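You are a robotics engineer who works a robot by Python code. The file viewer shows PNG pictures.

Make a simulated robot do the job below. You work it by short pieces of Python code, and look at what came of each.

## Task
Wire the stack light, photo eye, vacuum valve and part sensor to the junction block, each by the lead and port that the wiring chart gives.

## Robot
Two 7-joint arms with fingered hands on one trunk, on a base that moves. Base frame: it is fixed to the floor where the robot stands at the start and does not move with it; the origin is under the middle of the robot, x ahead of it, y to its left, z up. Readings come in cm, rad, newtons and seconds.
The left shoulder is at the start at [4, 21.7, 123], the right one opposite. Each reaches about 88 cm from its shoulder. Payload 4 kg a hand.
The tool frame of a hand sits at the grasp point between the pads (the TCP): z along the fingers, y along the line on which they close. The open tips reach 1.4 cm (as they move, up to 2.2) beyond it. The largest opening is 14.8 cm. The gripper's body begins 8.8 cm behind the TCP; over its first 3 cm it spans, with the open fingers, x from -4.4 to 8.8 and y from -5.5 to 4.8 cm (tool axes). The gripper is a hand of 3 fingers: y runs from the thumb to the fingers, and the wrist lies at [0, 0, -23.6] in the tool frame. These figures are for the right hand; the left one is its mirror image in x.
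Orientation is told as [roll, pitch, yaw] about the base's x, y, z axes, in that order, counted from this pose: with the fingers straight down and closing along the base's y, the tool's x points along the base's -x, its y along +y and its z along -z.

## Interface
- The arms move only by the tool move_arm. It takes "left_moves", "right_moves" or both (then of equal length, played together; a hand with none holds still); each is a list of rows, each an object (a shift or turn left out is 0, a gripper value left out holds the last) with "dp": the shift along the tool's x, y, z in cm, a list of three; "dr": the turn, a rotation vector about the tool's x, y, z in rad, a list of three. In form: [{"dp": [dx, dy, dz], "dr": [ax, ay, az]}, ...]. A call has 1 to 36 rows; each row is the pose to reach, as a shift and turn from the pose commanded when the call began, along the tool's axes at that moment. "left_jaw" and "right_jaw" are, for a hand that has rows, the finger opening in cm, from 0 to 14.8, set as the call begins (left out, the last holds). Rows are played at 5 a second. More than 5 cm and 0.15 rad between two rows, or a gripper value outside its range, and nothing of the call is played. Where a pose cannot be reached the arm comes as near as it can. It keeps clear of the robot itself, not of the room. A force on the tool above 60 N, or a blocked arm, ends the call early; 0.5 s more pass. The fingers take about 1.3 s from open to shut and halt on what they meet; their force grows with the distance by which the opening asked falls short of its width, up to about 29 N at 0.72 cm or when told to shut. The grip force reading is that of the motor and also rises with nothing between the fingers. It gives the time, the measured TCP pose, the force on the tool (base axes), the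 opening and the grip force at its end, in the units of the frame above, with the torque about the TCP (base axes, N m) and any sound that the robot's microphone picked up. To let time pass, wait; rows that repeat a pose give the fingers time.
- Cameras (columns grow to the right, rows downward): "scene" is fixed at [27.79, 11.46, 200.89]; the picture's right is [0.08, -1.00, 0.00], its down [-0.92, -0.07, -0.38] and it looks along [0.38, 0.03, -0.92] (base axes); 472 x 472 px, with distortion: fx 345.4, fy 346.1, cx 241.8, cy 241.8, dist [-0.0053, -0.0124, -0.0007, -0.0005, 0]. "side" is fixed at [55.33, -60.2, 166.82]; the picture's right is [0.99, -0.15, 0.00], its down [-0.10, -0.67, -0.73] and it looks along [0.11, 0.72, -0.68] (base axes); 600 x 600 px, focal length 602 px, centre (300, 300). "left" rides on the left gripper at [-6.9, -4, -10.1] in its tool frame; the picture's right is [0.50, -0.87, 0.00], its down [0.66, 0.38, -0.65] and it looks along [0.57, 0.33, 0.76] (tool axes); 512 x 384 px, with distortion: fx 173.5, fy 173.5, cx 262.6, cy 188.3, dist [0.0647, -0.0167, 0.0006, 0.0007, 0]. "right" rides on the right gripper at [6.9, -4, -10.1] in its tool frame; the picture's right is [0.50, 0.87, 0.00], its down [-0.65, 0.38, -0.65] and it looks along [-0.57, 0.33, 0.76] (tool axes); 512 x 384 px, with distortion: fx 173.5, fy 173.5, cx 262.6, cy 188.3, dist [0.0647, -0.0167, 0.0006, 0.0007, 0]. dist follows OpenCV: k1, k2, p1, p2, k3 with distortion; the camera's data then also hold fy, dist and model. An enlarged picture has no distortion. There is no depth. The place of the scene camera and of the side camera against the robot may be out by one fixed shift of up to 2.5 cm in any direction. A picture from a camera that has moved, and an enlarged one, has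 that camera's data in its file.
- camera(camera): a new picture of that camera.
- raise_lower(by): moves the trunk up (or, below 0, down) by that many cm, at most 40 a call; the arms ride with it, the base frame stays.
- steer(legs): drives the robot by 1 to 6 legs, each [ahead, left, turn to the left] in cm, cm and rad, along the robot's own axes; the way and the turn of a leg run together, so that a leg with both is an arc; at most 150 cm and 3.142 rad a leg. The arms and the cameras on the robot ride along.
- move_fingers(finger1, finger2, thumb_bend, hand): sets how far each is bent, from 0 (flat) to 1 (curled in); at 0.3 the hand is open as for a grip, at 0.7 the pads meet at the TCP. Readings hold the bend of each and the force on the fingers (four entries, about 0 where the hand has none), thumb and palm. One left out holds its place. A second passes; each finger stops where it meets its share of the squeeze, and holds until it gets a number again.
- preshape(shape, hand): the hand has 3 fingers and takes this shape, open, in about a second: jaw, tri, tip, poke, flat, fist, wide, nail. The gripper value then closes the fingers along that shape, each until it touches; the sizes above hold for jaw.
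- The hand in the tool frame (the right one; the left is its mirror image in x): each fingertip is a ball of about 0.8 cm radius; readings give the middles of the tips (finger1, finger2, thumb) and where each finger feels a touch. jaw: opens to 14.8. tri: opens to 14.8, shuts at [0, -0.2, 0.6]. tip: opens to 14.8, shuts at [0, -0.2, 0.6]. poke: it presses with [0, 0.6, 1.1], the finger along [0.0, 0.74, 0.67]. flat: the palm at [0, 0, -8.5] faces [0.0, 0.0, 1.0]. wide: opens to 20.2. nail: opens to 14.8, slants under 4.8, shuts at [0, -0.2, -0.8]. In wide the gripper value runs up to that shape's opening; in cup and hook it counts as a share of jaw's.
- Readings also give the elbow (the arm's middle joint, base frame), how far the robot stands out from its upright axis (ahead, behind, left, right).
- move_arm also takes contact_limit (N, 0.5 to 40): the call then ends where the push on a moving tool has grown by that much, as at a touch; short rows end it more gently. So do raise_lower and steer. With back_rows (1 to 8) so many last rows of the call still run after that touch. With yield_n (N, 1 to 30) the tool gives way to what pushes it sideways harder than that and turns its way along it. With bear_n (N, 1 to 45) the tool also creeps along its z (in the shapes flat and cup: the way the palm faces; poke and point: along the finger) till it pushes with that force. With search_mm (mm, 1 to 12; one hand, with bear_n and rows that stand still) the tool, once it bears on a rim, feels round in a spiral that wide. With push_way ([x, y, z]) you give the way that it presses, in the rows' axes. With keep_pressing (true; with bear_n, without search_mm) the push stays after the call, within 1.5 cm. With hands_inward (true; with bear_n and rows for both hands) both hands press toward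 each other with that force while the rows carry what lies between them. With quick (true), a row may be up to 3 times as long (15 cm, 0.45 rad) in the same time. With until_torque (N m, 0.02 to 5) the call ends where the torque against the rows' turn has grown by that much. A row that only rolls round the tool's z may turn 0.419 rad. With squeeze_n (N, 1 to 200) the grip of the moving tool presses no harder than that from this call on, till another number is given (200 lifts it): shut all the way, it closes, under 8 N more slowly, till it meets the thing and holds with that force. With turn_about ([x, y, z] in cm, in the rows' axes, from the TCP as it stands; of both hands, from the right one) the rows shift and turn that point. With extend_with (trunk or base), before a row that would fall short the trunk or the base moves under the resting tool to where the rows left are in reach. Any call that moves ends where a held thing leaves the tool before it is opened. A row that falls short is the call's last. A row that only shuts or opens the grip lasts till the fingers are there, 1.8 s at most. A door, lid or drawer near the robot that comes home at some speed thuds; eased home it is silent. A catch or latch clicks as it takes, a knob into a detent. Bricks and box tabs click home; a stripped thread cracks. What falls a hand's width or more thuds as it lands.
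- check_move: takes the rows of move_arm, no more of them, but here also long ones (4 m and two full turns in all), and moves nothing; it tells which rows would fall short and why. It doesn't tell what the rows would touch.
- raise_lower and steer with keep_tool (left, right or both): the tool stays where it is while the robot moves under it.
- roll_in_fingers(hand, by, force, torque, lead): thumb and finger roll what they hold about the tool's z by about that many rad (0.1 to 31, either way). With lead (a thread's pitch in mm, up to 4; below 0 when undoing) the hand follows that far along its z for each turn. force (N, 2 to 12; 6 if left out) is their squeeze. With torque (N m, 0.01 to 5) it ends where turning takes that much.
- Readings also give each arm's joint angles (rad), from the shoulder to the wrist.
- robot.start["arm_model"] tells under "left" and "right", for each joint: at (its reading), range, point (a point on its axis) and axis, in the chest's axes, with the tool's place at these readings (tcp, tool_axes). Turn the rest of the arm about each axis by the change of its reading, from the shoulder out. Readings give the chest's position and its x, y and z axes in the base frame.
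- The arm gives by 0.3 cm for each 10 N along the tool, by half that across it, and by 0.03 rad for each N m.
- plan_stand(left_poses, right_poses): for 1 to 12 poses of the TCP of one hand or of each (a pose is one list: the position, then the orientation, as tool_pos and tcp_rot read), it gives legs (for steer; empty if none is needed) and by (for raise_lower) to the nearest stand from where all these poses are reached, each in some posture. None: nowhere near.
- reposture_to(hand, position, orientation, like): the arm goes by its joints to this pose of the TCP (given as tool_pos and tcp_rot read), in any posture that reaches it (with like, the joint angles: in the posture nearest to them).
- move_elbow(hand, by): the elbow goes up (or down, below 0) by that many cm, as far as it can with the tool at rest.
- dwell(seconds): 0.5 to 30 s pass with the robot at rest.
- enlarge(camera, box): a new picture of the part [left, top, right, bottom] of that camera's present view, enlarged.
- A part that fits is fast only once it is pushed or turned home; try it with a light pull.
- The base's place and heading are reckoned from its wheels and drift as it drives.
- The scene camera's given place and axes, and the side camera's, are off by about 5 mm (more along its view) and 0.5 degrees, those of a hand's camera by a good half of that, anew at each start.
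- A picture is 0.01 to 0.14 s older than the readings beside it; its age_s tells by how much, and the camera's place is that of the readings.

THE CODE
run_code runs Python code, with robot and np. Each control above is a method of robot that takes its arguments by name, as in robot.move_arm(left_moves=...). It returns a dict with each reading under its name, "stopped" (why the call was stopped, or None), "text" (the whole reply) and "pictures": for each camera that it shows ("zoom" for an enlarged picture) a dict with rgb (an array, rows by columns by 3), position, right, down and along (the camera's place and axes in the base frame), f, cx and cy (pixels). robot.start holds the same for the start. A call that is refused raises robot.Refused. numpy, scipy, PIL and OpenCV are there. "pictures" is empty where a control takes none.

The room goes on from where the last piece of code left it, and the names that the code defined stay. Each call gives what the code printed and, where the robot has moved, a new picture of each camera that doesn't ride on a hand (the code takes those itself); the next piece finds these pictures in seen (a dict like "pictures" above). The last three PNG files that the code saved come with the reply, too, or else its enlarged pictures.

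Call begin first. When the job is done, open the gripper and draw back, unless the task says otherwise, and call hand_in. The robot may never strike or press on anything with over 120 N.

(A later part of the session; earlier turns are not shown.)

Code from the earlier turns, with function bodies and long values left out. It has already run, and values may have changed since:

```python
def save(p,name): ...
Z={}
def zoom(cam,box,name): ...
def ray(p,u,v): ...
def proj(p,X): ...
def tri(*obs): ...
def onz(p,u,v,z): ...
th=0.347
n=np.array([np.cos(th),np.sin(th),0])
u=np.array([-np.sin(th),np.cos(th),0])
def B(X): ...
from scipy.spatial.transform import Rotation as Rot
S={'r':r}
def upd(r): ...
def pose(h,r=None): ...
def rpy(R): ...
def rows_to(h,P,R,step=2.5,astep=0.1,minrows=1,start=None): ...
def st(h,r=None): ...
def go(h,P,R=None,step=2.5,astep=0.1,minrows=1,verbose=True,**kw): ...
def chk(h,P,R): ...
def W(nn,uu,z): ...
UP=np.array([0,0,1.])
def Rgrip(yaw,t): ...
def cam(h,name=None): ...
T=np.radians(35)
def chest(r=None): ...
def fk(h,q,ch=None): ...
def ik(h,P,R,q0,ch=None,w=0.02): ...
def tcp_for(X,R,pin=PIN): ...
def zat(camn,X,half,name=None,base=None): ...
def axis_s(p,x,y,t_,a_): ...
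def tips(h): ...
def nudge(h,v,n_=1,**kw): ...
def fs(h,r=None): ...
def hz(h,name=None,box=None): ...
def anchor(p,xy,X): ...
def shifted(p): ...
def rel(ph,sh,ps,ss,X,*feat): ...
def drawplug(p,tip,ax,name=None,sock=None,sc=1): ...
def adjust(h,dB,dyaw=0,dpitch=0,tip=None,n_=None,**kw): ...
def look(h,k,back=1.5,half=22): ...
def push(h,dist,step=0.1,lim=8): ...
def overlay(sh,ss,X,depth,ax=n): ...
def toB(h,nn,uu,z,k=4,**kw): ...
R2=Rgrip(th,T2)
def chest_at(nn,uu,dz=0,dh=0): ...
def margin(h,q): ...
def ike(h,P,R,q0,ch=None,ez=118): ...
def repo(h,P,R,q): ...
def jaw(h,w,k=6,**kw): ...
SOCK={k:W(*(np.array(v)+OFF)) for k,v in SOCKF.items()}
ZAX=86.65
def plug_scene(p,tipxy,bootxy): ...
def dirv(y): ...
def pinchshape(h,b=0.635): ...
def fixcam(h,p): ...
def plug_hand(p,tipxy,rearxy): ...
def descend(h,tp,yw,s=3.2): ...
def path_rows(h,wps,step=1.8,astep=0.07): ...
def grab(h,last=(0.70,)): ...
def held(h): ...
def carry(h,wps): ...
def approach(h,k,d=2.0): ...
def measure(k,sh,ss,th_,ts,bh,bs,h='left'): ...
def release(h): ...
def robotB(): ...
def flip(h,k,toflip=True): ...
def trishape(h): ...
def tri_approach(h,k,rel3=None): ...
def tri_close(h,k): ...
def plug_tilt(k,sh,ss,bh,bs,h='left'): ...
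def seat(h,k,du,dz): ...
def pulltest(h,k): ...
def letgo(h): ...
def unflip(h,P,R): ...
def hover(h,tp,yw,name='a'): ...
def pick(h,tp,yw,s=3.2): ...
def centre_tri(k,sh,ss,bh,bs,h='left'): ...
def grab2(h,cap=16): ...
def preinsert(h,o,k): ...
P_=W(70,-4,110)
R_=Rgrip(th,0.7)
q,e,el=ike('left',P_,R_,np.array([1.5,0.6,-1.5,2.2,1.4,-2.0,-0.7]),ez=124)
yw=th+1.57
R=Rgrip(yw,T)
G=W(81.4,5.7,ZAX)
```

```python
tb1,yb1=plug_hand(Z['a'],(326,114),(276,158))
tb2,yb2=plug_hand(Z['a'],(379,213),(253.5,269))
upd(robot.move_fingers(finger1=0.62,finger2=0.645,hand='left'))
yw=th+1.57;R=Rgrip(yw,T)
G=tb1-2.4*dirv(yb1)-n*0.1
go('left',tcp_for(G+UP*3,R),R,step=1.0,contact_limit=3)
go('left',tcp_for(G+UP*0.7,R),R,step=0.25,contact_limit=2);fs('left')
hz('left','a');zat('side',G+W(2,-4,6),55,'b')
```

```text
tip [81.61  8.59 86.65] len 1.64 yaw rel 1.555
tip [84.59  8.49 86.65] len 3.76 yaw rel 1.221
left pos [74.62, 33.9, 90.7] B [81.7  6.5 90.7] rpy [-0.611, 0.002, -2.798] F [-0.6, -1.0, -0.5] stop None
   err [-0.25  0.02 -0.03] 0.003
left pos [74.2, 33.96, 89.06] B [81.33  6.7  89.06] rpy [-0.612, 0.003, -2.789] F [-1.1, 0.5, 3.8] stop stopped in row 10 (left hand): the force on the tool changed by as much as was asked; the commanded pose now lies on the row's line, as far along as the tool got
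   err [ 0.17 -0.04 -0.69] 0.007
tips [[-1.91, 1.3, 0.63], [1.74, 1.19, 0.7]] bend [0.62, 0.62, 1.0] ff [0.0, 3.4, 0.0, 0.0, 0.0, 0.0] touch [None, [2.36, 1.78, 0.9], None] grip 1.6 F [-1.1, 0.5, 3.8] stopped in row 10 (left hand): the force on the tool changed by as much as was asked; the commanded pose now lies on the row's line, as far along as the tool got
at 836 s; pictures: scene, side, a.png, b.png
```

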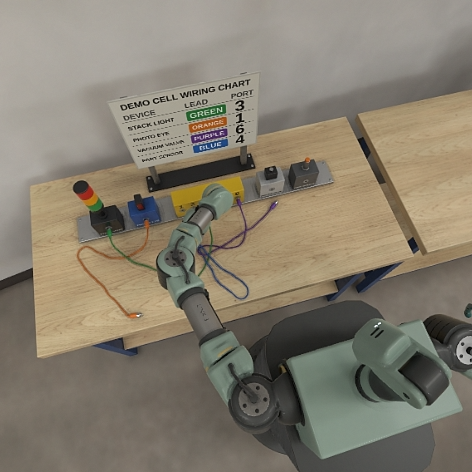

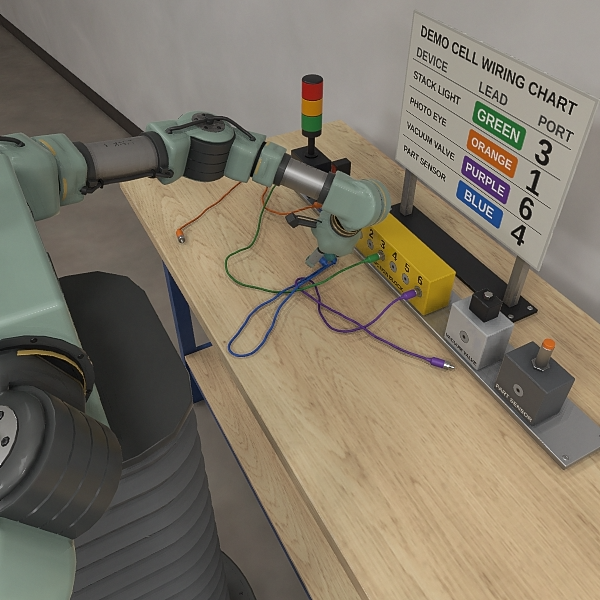

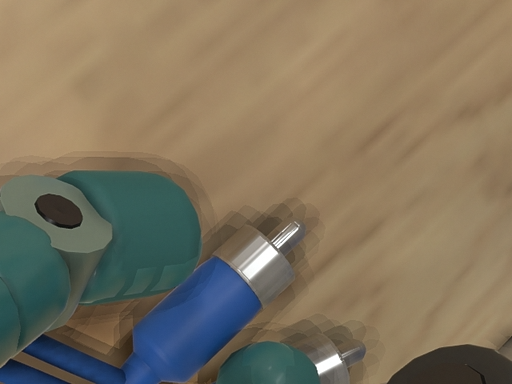

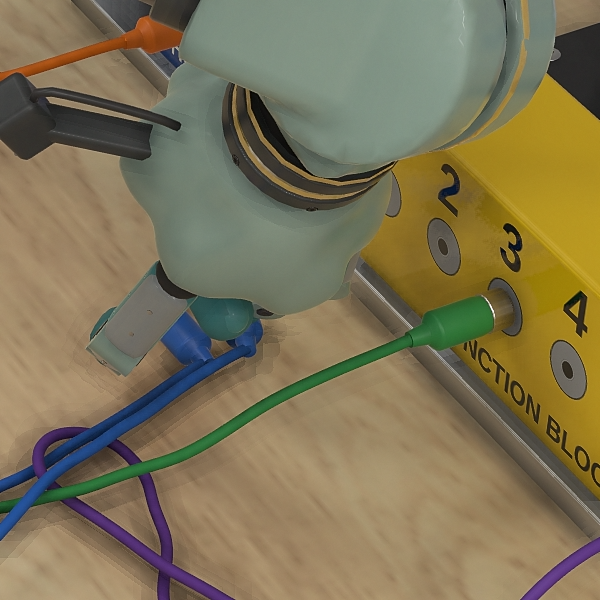

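```python
nudge('left',-n*0.8-u*0.3+UP*0.05,4,contact_limit=4);st('left');fs('left')
nudge('left',-n*0.9-u*0.5-UP*0.45,6,contact_limit=3);st('left');fs('left')
nudge('left',-n*1.3-UP*0.1,7,contact_limit=3);st('left');fs('left')
nudge('left',n*0.4,2)
Z['a']=fixcam('left',hz('left','a',[190,130,310,220]));zat('side',G+W(0,-4,4),45,'b')
```

```text
left pos [73.55, 33.32, 88.95] B [80.5   6.32 88.95] rpy [-0.61, 0.002, -2.788] F [-0.2, -0.4, -0.6] stop None
tips [[-1.91, 1.3, 0.63], [1.68, 0.87, 0.63]] bend [0.62, 0.64, 1.0] ff [0.1, 0.3, 0.0, 0.0, 0.0, 0.0] touch None grip 0.4 F [-0.2, -0.4, -0.6] None
left pos [72.79, 32.61, 88.61] B [79.54  5.91 88.61] rpy [-0.611, 0.003, -2.789] F [0.0, -0.8, 0.0] stop None
tips [[-1.91, 1.3, 0.63], [1.7, 1.16, 0.67]] bend [0.62, 0.63, 1.0] ff [0.0, 0.0, 0.0, 0.0, 0.0, 0.0] touch None grip 0.0 F [0.0, -0.8, 0.0] None
left pos [71.82, 32.15, 88.44] B [78.47  5.81 88.44] rpy [-0.611, 0.002, -2.788] F [0.4, 0.6, 0.6] stop None
tips [[-2.0, 1.3, 0.53], [1.55, 0.97, 0.58]] bend [0.62, 0.64, 0.99] ff [0.1, 0.6, 0.1, 0.1, 0.0, 0.0] touch [None, [1.3, 1.59, 0.52], None] grip 0.3 F [0.4, 0.6, 0.6] None
at 842 s; pictures: scene, side, a.png, b.png
```

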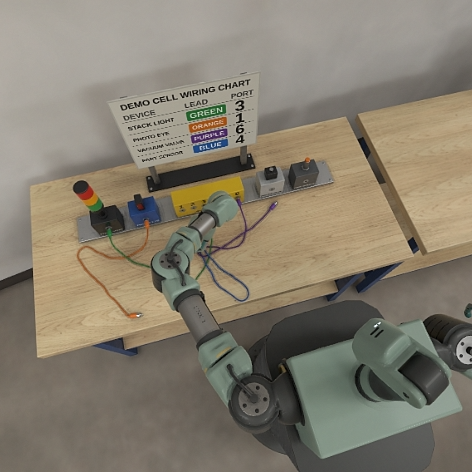

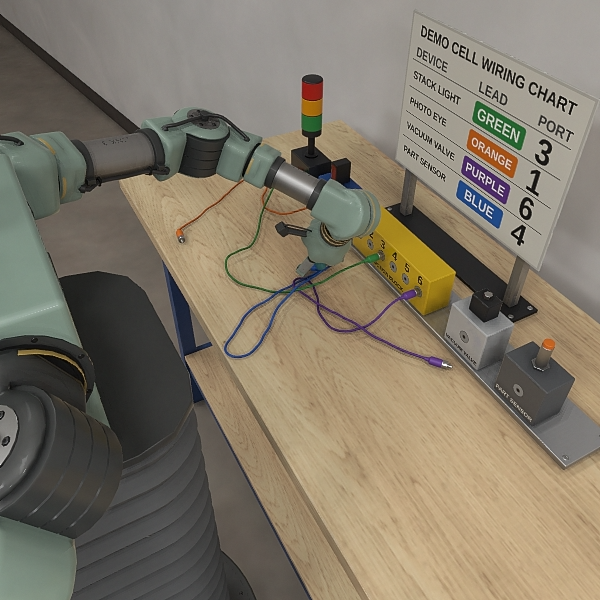

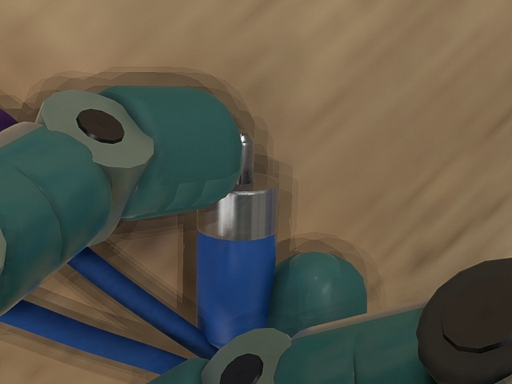

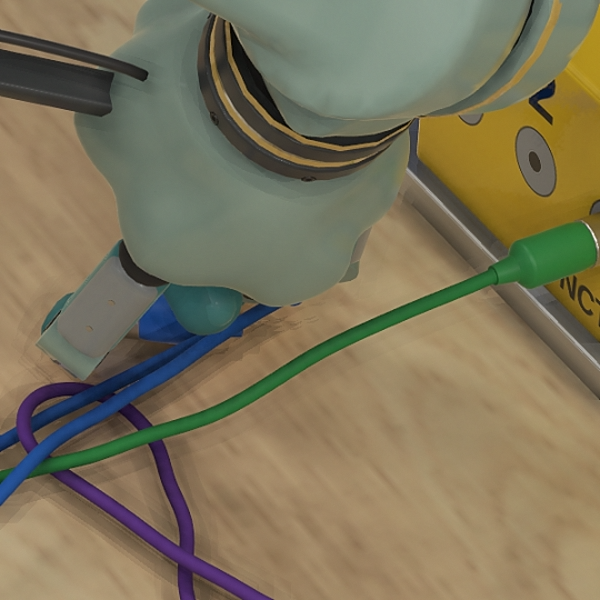

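```python
nudge('left',UP*5,6,contact_limit=4)
upd(robot.move_fingers(finger1=0.64,finger2=0.64,hand='left'))
R=Rgrip(th+1.22,T);G=tb2-3.2*dirv(yb2)
go('left',tcp_for(G+UP*6.5-dirv(yb2)*4.5,R),R,step=1,contact_limit=3)
Z['a']=fixcam('left',zat('left',W(81,6,86.6),52,'a'));zat('side',W(81,3,89),45,'b')
```

```text
left pos [76.77, 29.34, 94.35] B [82.17  1.48 94.35] rpy [-0.61, 0.005, 3.135] F [0.6, -0.5, 0.2] stop None
   err [-0.13  0.12 -0.18] 0.006
at 848 s; pictures: scene, side, a.png, b.png
```

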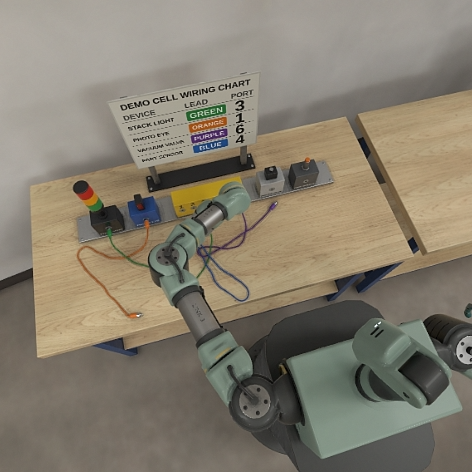

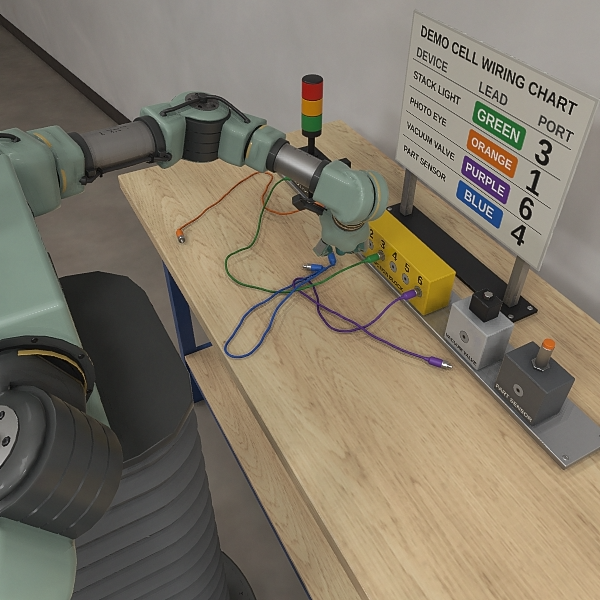

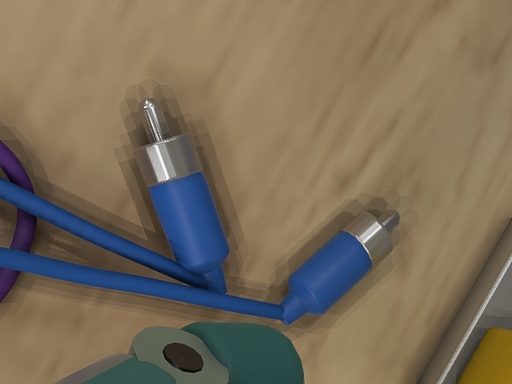

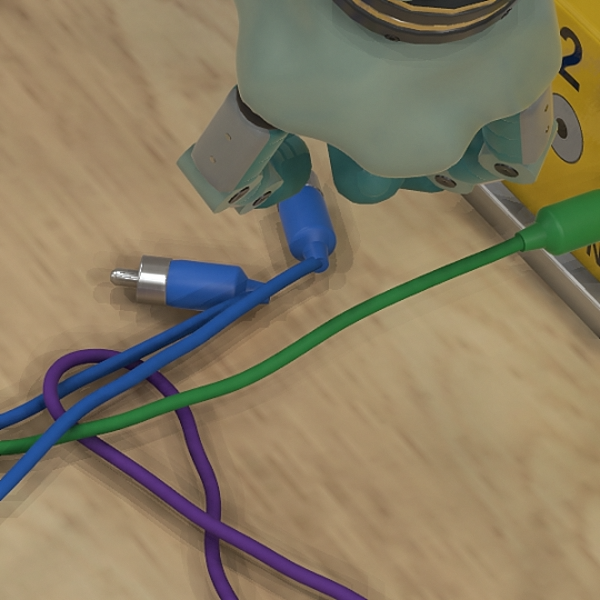

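```python
tb2,yb2=plug_hand(Z['a'],(393,219),(306,297))
tb1,yb1=plug_hand(Z['a'],(150,105),(204,262))
nudge('left',UP*3,3)
r=upd(robot.steer(legs=[[0,-11,0]],keep_tool='left'));print(r['stopped'],r['robot x, y, heading'],robotB());st('left')
R=Rgrip(yb2,T);G=tb2-3.2*dirv(yb2)
go('left',tcp_for(G+UP*5-dirv(yb2)*3.5,R),R,step=1,contact_limit=3);print(S['r']['left_joint angles'])
Z['a']=fixcam('left',zat('left',G+dirv(yb2)*0.7,38,'a'))
```

```text
tip [84.77  7.88 86.65] len 3.76 yaw rel 1.216
tip [77.3   6.03 86.65] len 3.87 yaw rel 2.449
None [31.29, -24.66, 0.358] [ 21.04 -33.83   0.  ]
left pos [76.74, 29.54, 97.4] B [82.21  1.68 97.4 ] rpy [-0.613, 0.002, 3.137] F [0.0, 0.0, -0.5] stop None
left pos [76.89, 29.96, 92.71] B [82.5   2.03 92.71] rpy [-0.613, 0.002, 3.137] F [-0.3, -0.5, 0.3] stop None
   err [ 0.1  -0.01 -0.04] 0.005
[1.388, 0.606, -1.669, 1.37, 1.555, -1.972, -0.443]
at 855 s; pictures: scene, side, a.png
```

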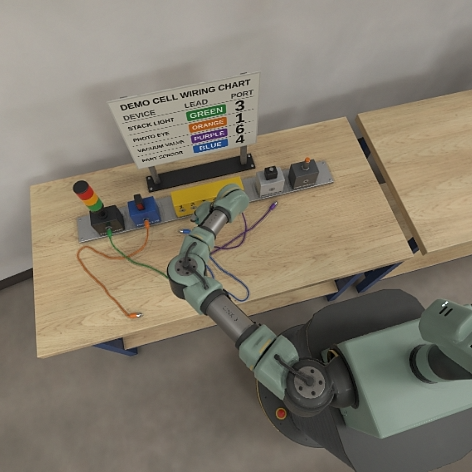

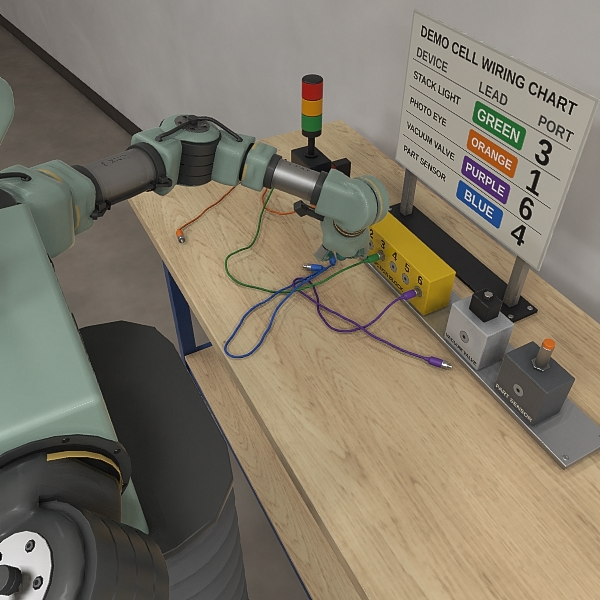

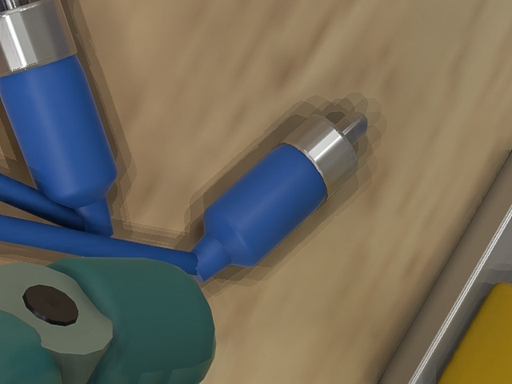

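```python
tp,yw=plug_hand(Z['a'],(360,121),(228,237))
G=tp-3.05*dirv(yw);R=Rgrip(yw-0.06,T)
go('left',tcp_for(G+UP*4,R),R,step=0.8,contact_limit=2.5)
if not S['r']['stopped']: go('left',tcp_for(G+UP*0.9,R),R,step=0.4,contact_limit=2.5)
fs('left');hz('left','a');zat('side',W(84,0,91),40,'b')
```

```text
tip [84.7   8.08 86.65] len 3.88 yaw rel 1.204
left pos [76.92, 33.84, 91.49] B [83.84  5.66 91.49] rpy [-0.612, -0.007, 3.06] F [0.4, 0.3, -0.4] stop None
   err [-0.04 -0.08  0.18] 0.007
left pos [76.87, 33.53, 88.41] B [83.69  5.39 88.41] rpy [-0.604, 0.002, 3.061] F [0.0, -1.1, 1.1] stop None
   err [0.01 0.23 0.16] 0.007
tips [[-1.67, 1.03, 0.68], [1.65, 1.04, 0.61]] bend [0.64, 0.64, 0.99] ff [0.1, 0.0, 0.0, 0.1, 0.1, 0.1] touch None grip 0.1 F [0.0, -1.1, 1.1] None
at 859 s; pictures: scene, side, a.png, b.png
```

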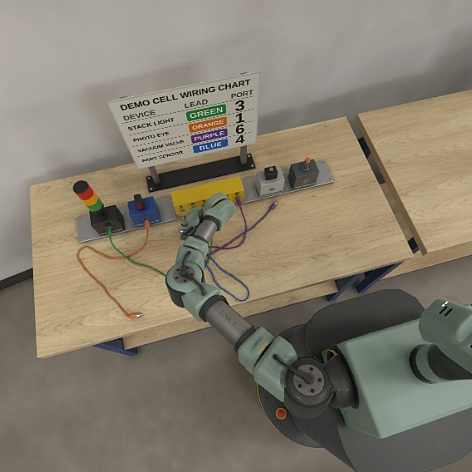

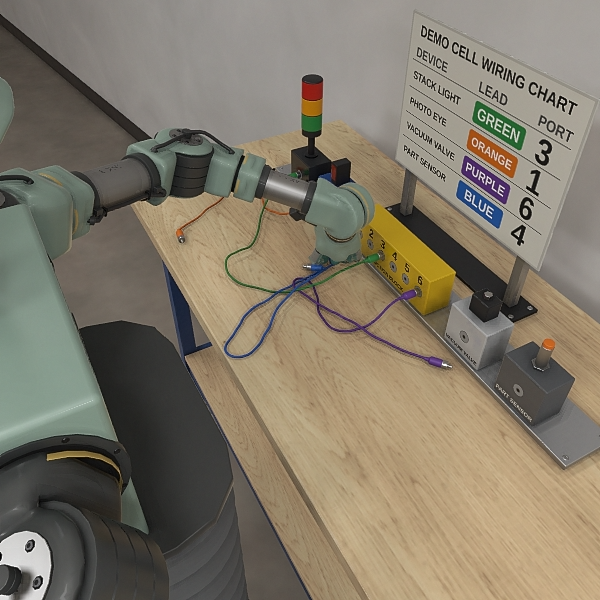

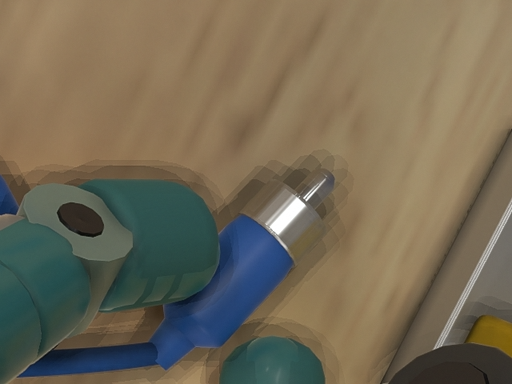

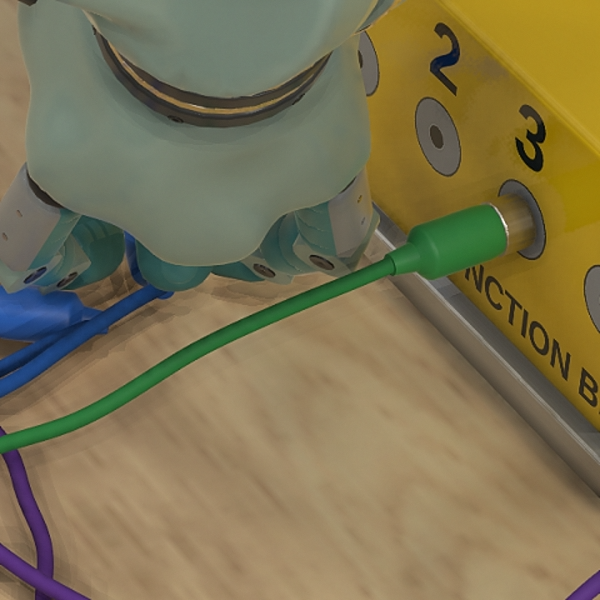

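```python
grab2('left')
```

```text
left pos [76.95, 33.58, 88.11] B [83.78  5.41 88.11] rpy [-0.604, 0.002, 3.059] F [0.0, 0.9, 1.4] stop stopped in row 8 (left hand): the force on the tool changed by as much as was asked; the commanded pose now lies on the row's line, as far along as the tool got
tips [[-1.61, 1.02, 0.64], [1.55, 0.9, 0.56]] bend [0.64, 0.65, 1.0] ff [1.8, 0.0, 0.0, 0.1, 0.0, 0.0] touch [[-1.33, 1.54, 1.59], None, None] grip 1.4 F [0.0, 0.9, 1.4] stopped in row 8 (left hand): the force on the tool changed by as much as was asked; the commanded pose now lies on the row's line, as far along as the tool got
tips [[-1.69, 0.6, 0.88], [1.0, 0.66, 0.82]] bend [0.64, 0.67, 1.0] ff [1.6, 2.4, 0.0, 0.0, 0.1, 0.0] touch [[-1.03, 0.82, 0.95], [0.35, 0.73, 0.97], None] grip 2.2 F [-0.1, 0.8, 0.3] None
left pos [76.98, 33.57, 88.01] B [83.81  5.39 88.01] rpy [-0.604, 0.002, 3.059] F [0.51, -0.17, 0.64] stop None
tips [[-1.88, 0.67, 0.88], [0.67, 0.31, 0.54]] bend [0.63, 0.7, 1.0] ff [3.5, 3.2, 0.1, 0.0, 0.0, 0.0] touch [[-1.32, 0.78, 1.14], [0.18, 0.43, 0.88], None] grip 2.8 F [0.3, -0.3, 1.0] None
tips [[-1.61, 0.72, 0.86], [0.98, 0.5, 0.62]] bend [0.64, 0.69, 1.0] ff [4.9, 4.6, 0.0, 0.0, 0.0, 0.0] touch [[-1.11, 0.77, 1.07], [0.29, 0.55, 0.7], None] grip 5.4 F [-1.0, 0.2, 2.2] None
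tips [[-1.68, 0.61, 0.77], [0.7, 0.37, 0.48]] bend [0.64, 0.71, 1.0] ff [7.1, 7.1, 0.0, 0.0, 0.1, 0.0] touch [[-1.16, 0.72, 0.93], [0.18, 0.52, 0.86], None] grip 7.0 F [0.5, 0.3, 0.4] None
left pos [76.96, 33.59, 87.91] B [83.8   5.42 87.91] rpy [-0.604, 0.002, 3.059] F [-0.05, -0.18, 0.21] stop None
tips [[-1.68, 0.61, 0.77], [0.7, 0.37, 0.48]] bend [0.64, 0.71, 1.0] ff [6.9, 7.0, 0.0, 0.0, 0.0, 0.0] touch [[-1.04, 0.64, 0.86], [0.25, 0.52, 0.76], None] grip 7.2 F [-0.1, -0.1, -0.2] None
at 875 s; pictures: scene, side, a.png
```

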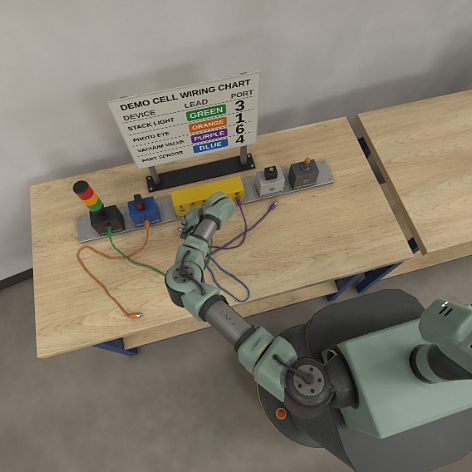

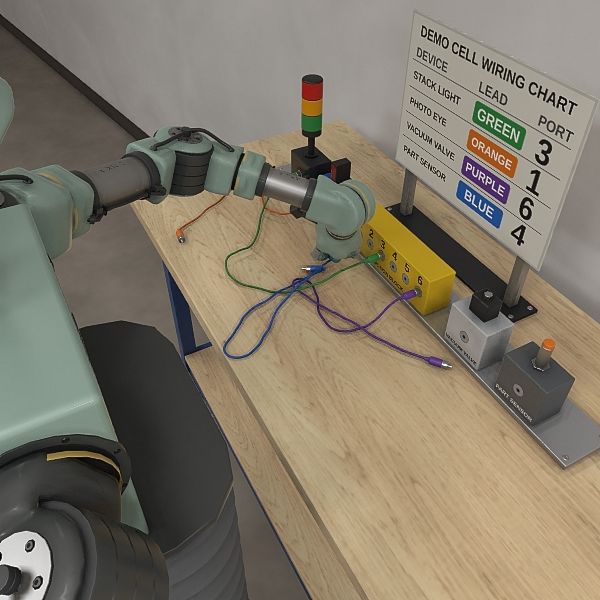

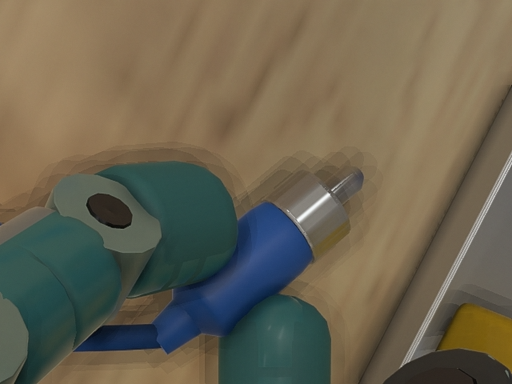

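```python
wps=[(W(82.5,5,94.5),pose('left')[1]),(W(76,-5,96),Rgrip(th+0.5,T)),(W(73,-20,95),Rgrip(th-0.3,T)),(W(76,-35,92),Rgrip(th-0.7,T)),(W(78,-44,90),Rgrip(th-0.7,T))]
print(robot.check_move(left_moves=path_rows('left',wps,step=5,astep=0.2))['text'])
carry('left',wps[:3]);hz('left','a')
```

```text
every row is in reach
left fingertips at the last pose, as now bent (base frame): [[88.9, -13.2, 89.0], [88.0, -15.4, 89.4], [83.9, -13.2, 91.6]]
left pos [75.75, 32.75, 94.62] B [82.37  5.04 94.62] rpy [-0.604, 0.003, 3.059] F [0.0, 0.4, 0.1] stop None
   err [ 0.13  0.01 -0.12] 0.001
tips [[-1.68, 0.61, 0.77], [0.7, 0.37, 0.48]] bend [0.64, 0.71, 1.0] ff [6.9, 6.9, 0.1, 0.0, 0.0, 0.0] touch [[-1.11, 0.67, 0.89], [0.18, 0.51, 0.76], None] grip 6.6 F [0.0, 0.4, 0.1] None
left pos [73.14, 21.2, 95.83] B [75.99 -4.94 95.83] rpy [-0.613, -0.003, 2.421] F [0.2, -0.3, -0.3] stop None
   err [ 0.03 -0.06  0.17] 0.005
tips [[-1.68, 0.61, 0.77], [0.7, 0.37, 0.48]] bend [0.64, 0.71, 1.0] ff [6.8, 6.9, 0.1, 0.0, 0.0, 0.1] touch [[-1.04, 0.71, 0.86], [0.24, 0.48, 0.72], None] grip 7.4 F [0.2, -0.3, -0.3] None
left pos [75.54, 6.01, 94.97] B [ 73.08 -20.04  94.97] rpy [-0.614, 0.002, 1.616] F [0.2, 0.4, -0.1] stop None
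   err [-0.09  0.01  0.03] 0.004
tips [[-1.68, 0.61, 0.77], [0.7, 0.37, 0.48]] bend [0.64, 0.71, 1.0] ff [6.7, 6.9, 0.0, 0.1, 0.0, 0.0] touch [[-1.04, 0.73, 0.86], [0.28, 0.6, 0.87], None] grip 7.1 F [0.2, 0.4, -0.1] None
at 883 s; pictures: scene, side, a.png
```

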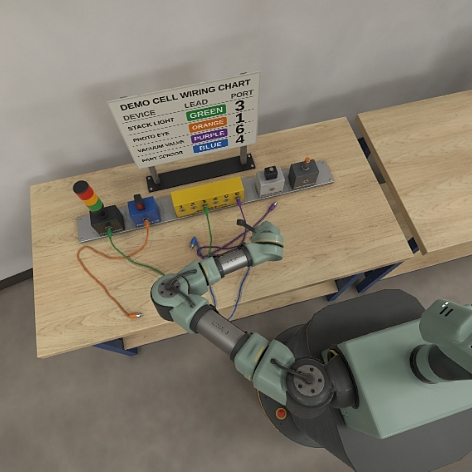

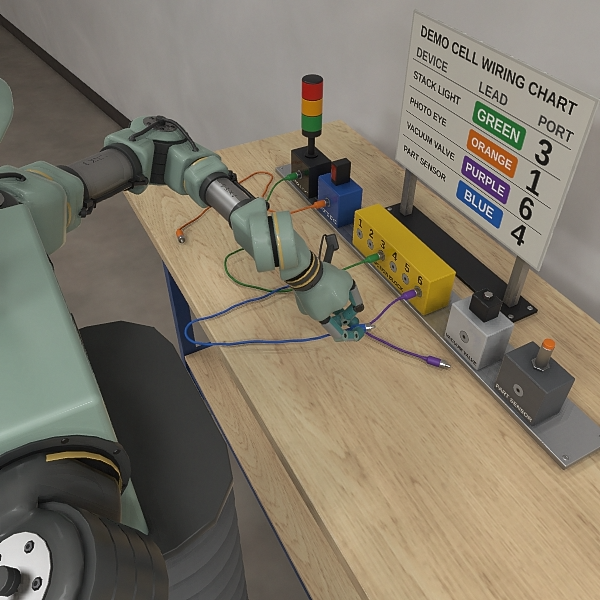

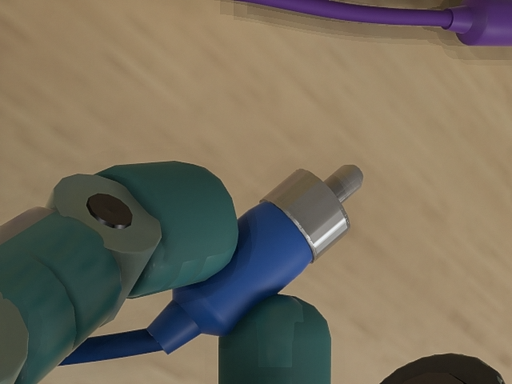

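```python
carry('left',[(W(78,-32,94),Rgrip(th-0.6,T))]);zoom('side',[170,220,420,470],'b')
carry('left',[(W(81,-41,93),Rgrip(th-0.5,T))]);hz('left','a');zoom('side',[170,220,420,470],'c')
```

```text
left pos [84.13, -3.68, 94.12] B [ 77.86 -32.07  94.12] rpy [-0.607, 0.0, 1.317] F [-1.0, -0.7, -0.3] stop None
   err [ 0.1   0.11 -0.12] 0.004
tips [[-1.68, 0.61, 0.77], [0.7, 0.37, 0.48]] bend [0.64, 0.71, 1.0] ff [6.8, 6.9, 0.0, 0.0, 0.0, 0.0] touch [[-1.16, 0.78, 0.9], [0.13, 0.51, 0.83], None] grip 6.8 F [-1.0, -0.7, -0.3] None
left pos [90.07, -10.84, 93.06] B [ 81.02 -40.82  93.06] rpy [-0.615, -0.005, 1.415] F [-0.5, -0.1, 0.0] stop None
   err [ 0.05 -0.17 -0.06] 0.007
tips [[-1.68, 0.61, 0.77], [0.7, 0.37, 0.48]] bend [0.64, 0.71, 1.0] ff [6.8, 6.8, 0.0, 0.1, 0.0, 0.0] touch [[-1.14, 0.69, 0.89], [0.27, 0.48, 0.84], None] grip 6.6 F [-0.5, -0.1, 0.0] None
at 887 s; pictures: scene, side, b.png, a.png, c.png
```

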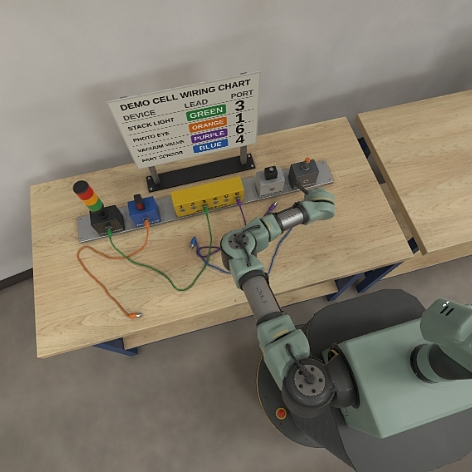

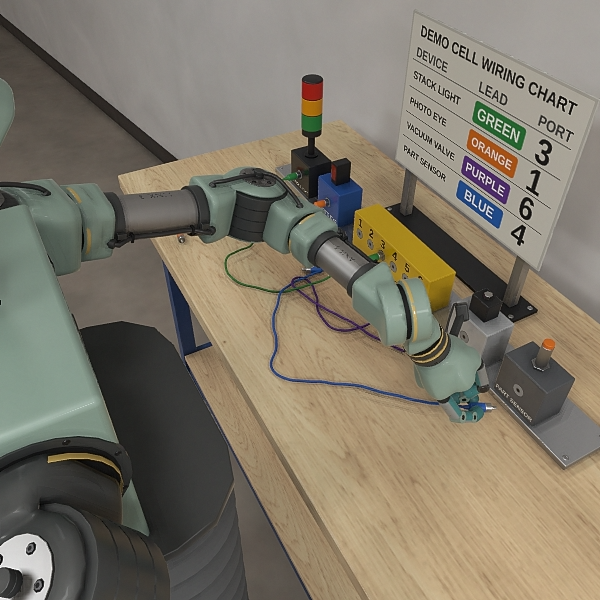

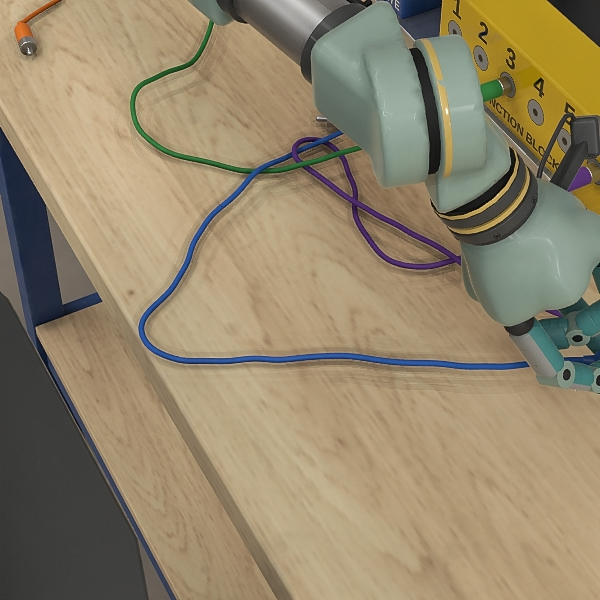

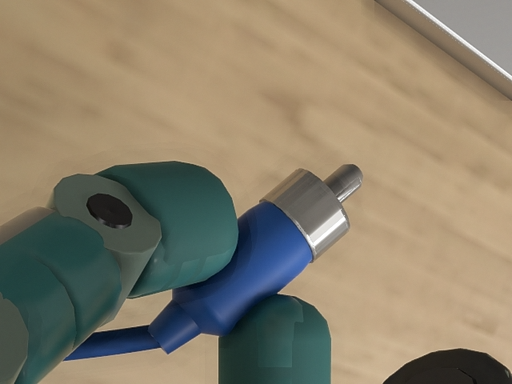

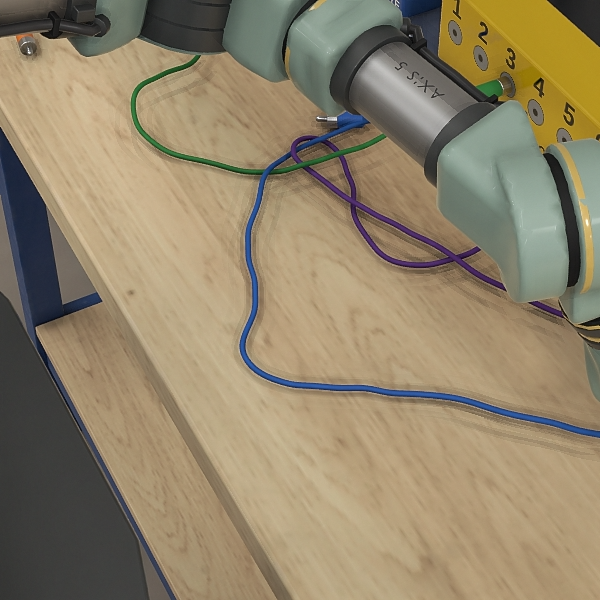

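```python
Rin0=Rgrip(th,T-0.04)
Rin=Rot.from_rotvec(-0.3*n).as_matrix()@Rgrip(th+0.08,T-0.04)
TIP=np.array([-0.2,-2.06,2.39])
chk('left',tcp_for(SOCK['sens']-2*n,Rin,TIP),Rin)
approach('left','sens')
```

```text
every row is in reach
left fingertips at the last pose, as now bent (base frame): [[93.0, -8.7, 90.8], [93.8, -10.7, 92.0], [89.2, -11.3, 94.1]]
left pos [91.24, -10.84, 93.21] B [ 82.12 -41.22  93.21] rpy [-0.546, 0.302, 2.007] F [-0.7, 0.0, -0.6] stop None
   err [-0.1   0.14  0.13] 0.006
tips [[-1.68, 0.61, 0.77], [0.7, 0.37, 0.48]] bend [0.64, 0.71, 1.0] ff [6.9, 6.8, 0.1, 0.0, 0.0, 0.0] touch [[-1.09, 0.69, 0.98], [0.18, 0.52, 0.97], None] grip 6.7 F [-0.7, 0.0, -0.6] None
left pos [93.32, -9.77, 92.31] B [ 84.44 -40.92  92.31] rpy [-0.542, 0.3, 1.998] F [0.2, -0.3, 0.0] stop None
   err [ 0.17 -0.08  0.03] 0.006
tips [[-1.68, 0.61, 0.77], [0.7, 0.37, 0.48]] bend [0.64, 0.71, 1.0] ff [6.9, 6.8, 0.0, 0.1, 0.0, 0.0] touch [[-1.14, 0.69, 0.96], [0.14, 0.53, 0.86], None] grip 6.7 F [0.2, -0.3, 0.0] None
[1.253, 0.127, -1.499, 1.379, 1.145, -1.37, -1.234]
at 892 s; pictures: scene, side, a.png, b.png
```

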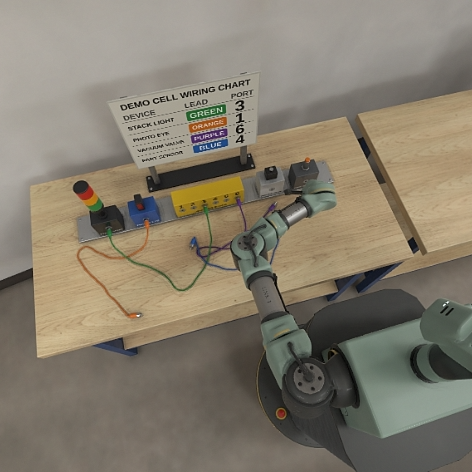

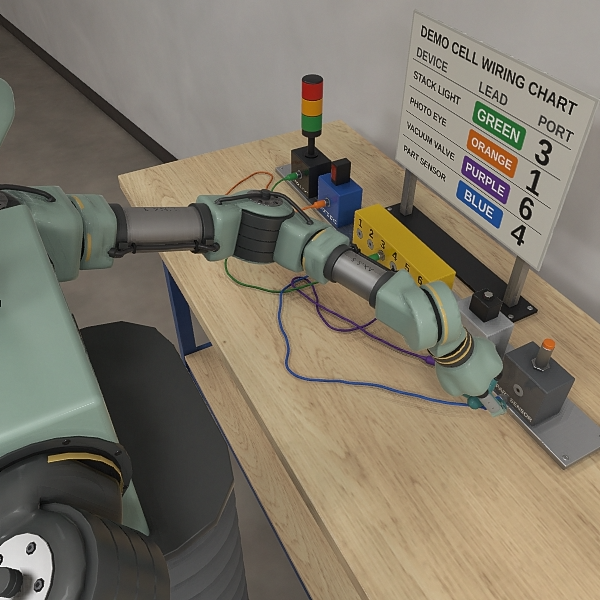

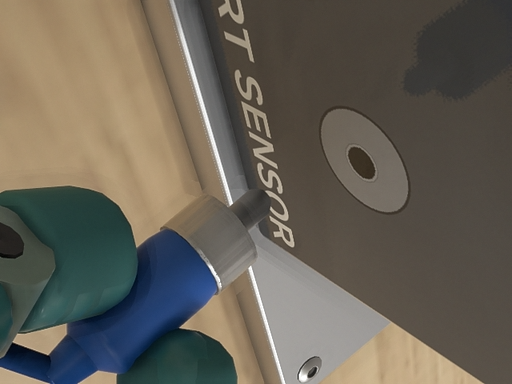

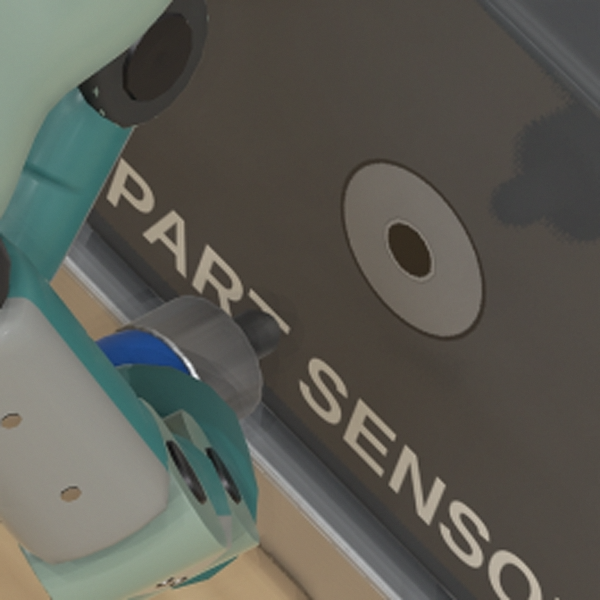

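```python
o,ya,pi_=measure('sens',(361,162),(410,249),(256,202),(262,333),(190.5,259),(163,378))
adjust('left',(-1.0-o[0],-o[1],-o[2]),-0.7*ya,-0.7*(pi_+0.02));st('left');fs('left')
look('left','sens')
```

```text
hand cam shift [ 0.18  0.21 -0.09]
rel [-1.89  0.18 -0.62] [0.02, 0.02]
rel [-3.46  0.17 -0.49] [0.05, 0.05]
len 1.58 yaw 0.009 pitch -0.081
left pos [94.26, -9.59, 92.79] B [ 85.38 -41.07  92.79] rpy [-0.587, 0.304, 1.982] F [0.0, 0.7, -0.4] stop None
tips [[-1.68, 0.61, 0.77], [0.7, 0.37, 0.48]] bend [0.64, 0.71, 1.0] ff [6.9, 6.8, 0.0, 0.1, 0.0, 0.0] touch [[-1.17, 0.73, 0.95], [0.21, 0.47, 0.88], None] grip 7.5 F [0.0, 0.7, -0.4] None
at 892 s; pictures: scene, side, d.png, a.png, b.png
```

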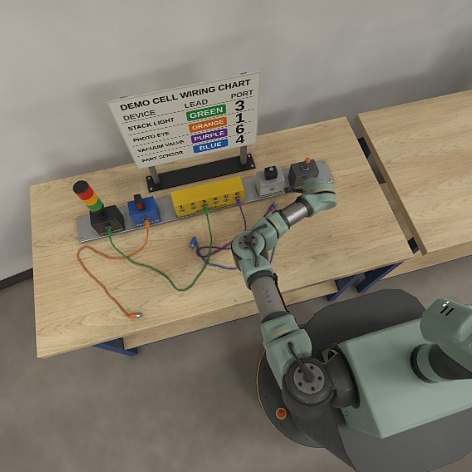

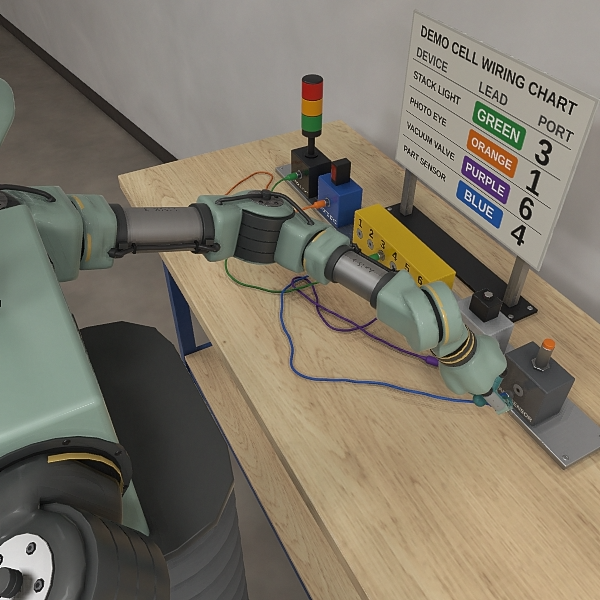

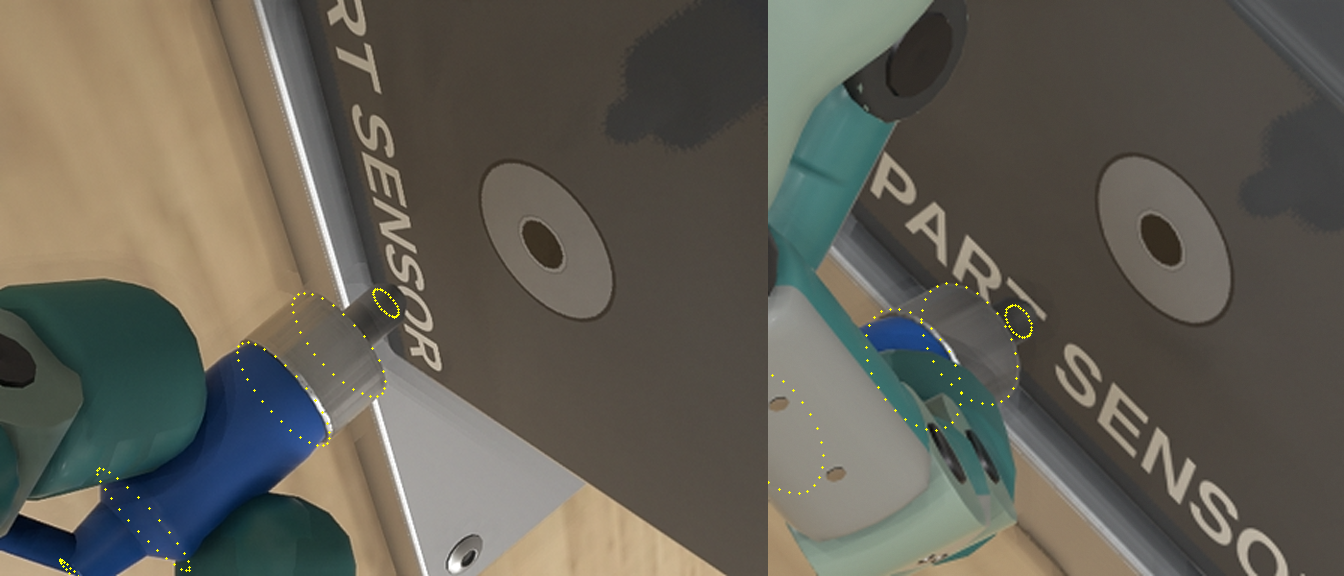

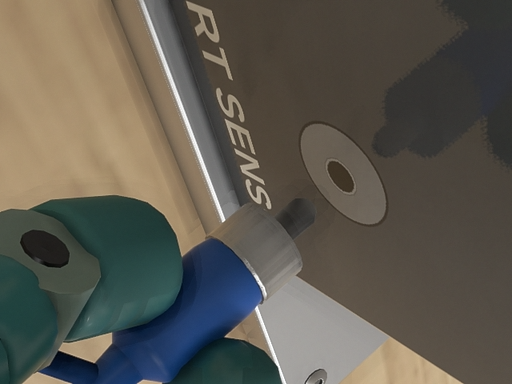

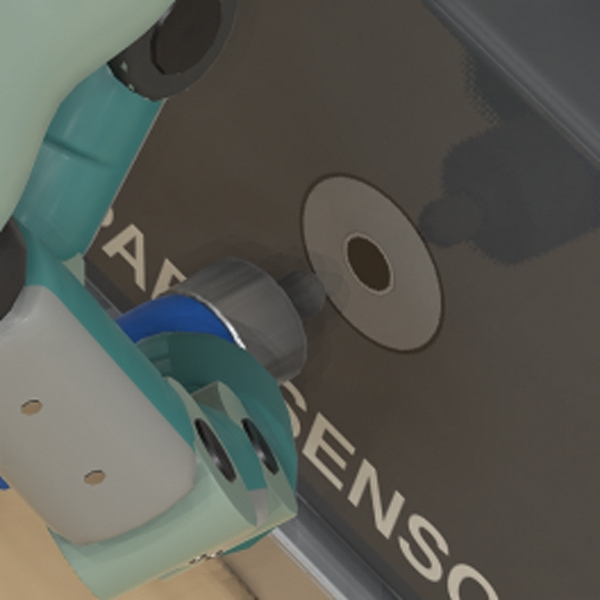

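```python
def preinsert(h,o,k):
    adjust(h,(-0.45-o[0],-o[1],-o[2]))
    last=0
    for i in range(7):
        if not held(h): print('LOST');break
        push(h,0.35 if i<2 else 0.25,lim=5)
        F=B(np.array(S['r'][h+'_mean force']))
        if F[0]<-6.3 or (F[0]<-4 and F[0]>last-0.5): break
        if F[0]<-2: nudge(h,UP*0.04)
        last=F[0]
    look(h,k)
o,ya,pi_=measure('sens',(340,176),(369,263),(302,211),(306,292),(236,269),(205,343))
preinsert('left',o,'sens')
```

```text
hand cam shift [ 0.17  0.24 -0.13]
rel [-0.99 -0.01  0.06] [0.01, 0.01]
rel [-2.58 -0.04  0.11] [0.04, 0.04]
len 1.59 yaw 0.019 pitch -0.028
push 0.35 TCP [ 86.22 -41.23  92.69] F [-0.02 -0.24  0.22] ff [6.8, 7.0] tips [[-1.68, 0.61, 0.77], [0.7, 0.37, 0.48]]  []
push 0.35 TCP [ 86.52 -41.26  92.8 ] F [-2.74  0.27 -0.45] ff [7.6, 7.5] tips [[-1.68, 0.61, 0.77], [0.7, 0.37, 0.48]]  []
push 0.25 TCP [ 86.71 -41.16  92.93] F [-5.33  0.09 -0.39] ff [8.1, 7.6] tips [[-1.69, 0.7, 0.82], [0.7, 0.48, 0.39]]  []
push 0.25 TCP [ 87.04 -41.21  92.87] F [-6.88  0.4  -0.06] ff [8.4, 7.8] tips [[-1.67, 0.85, 0.85], [0.67, 0.61, 0.48]]  []
at 900 s; pictures: scene, side, d.png, a.png, b.png
```

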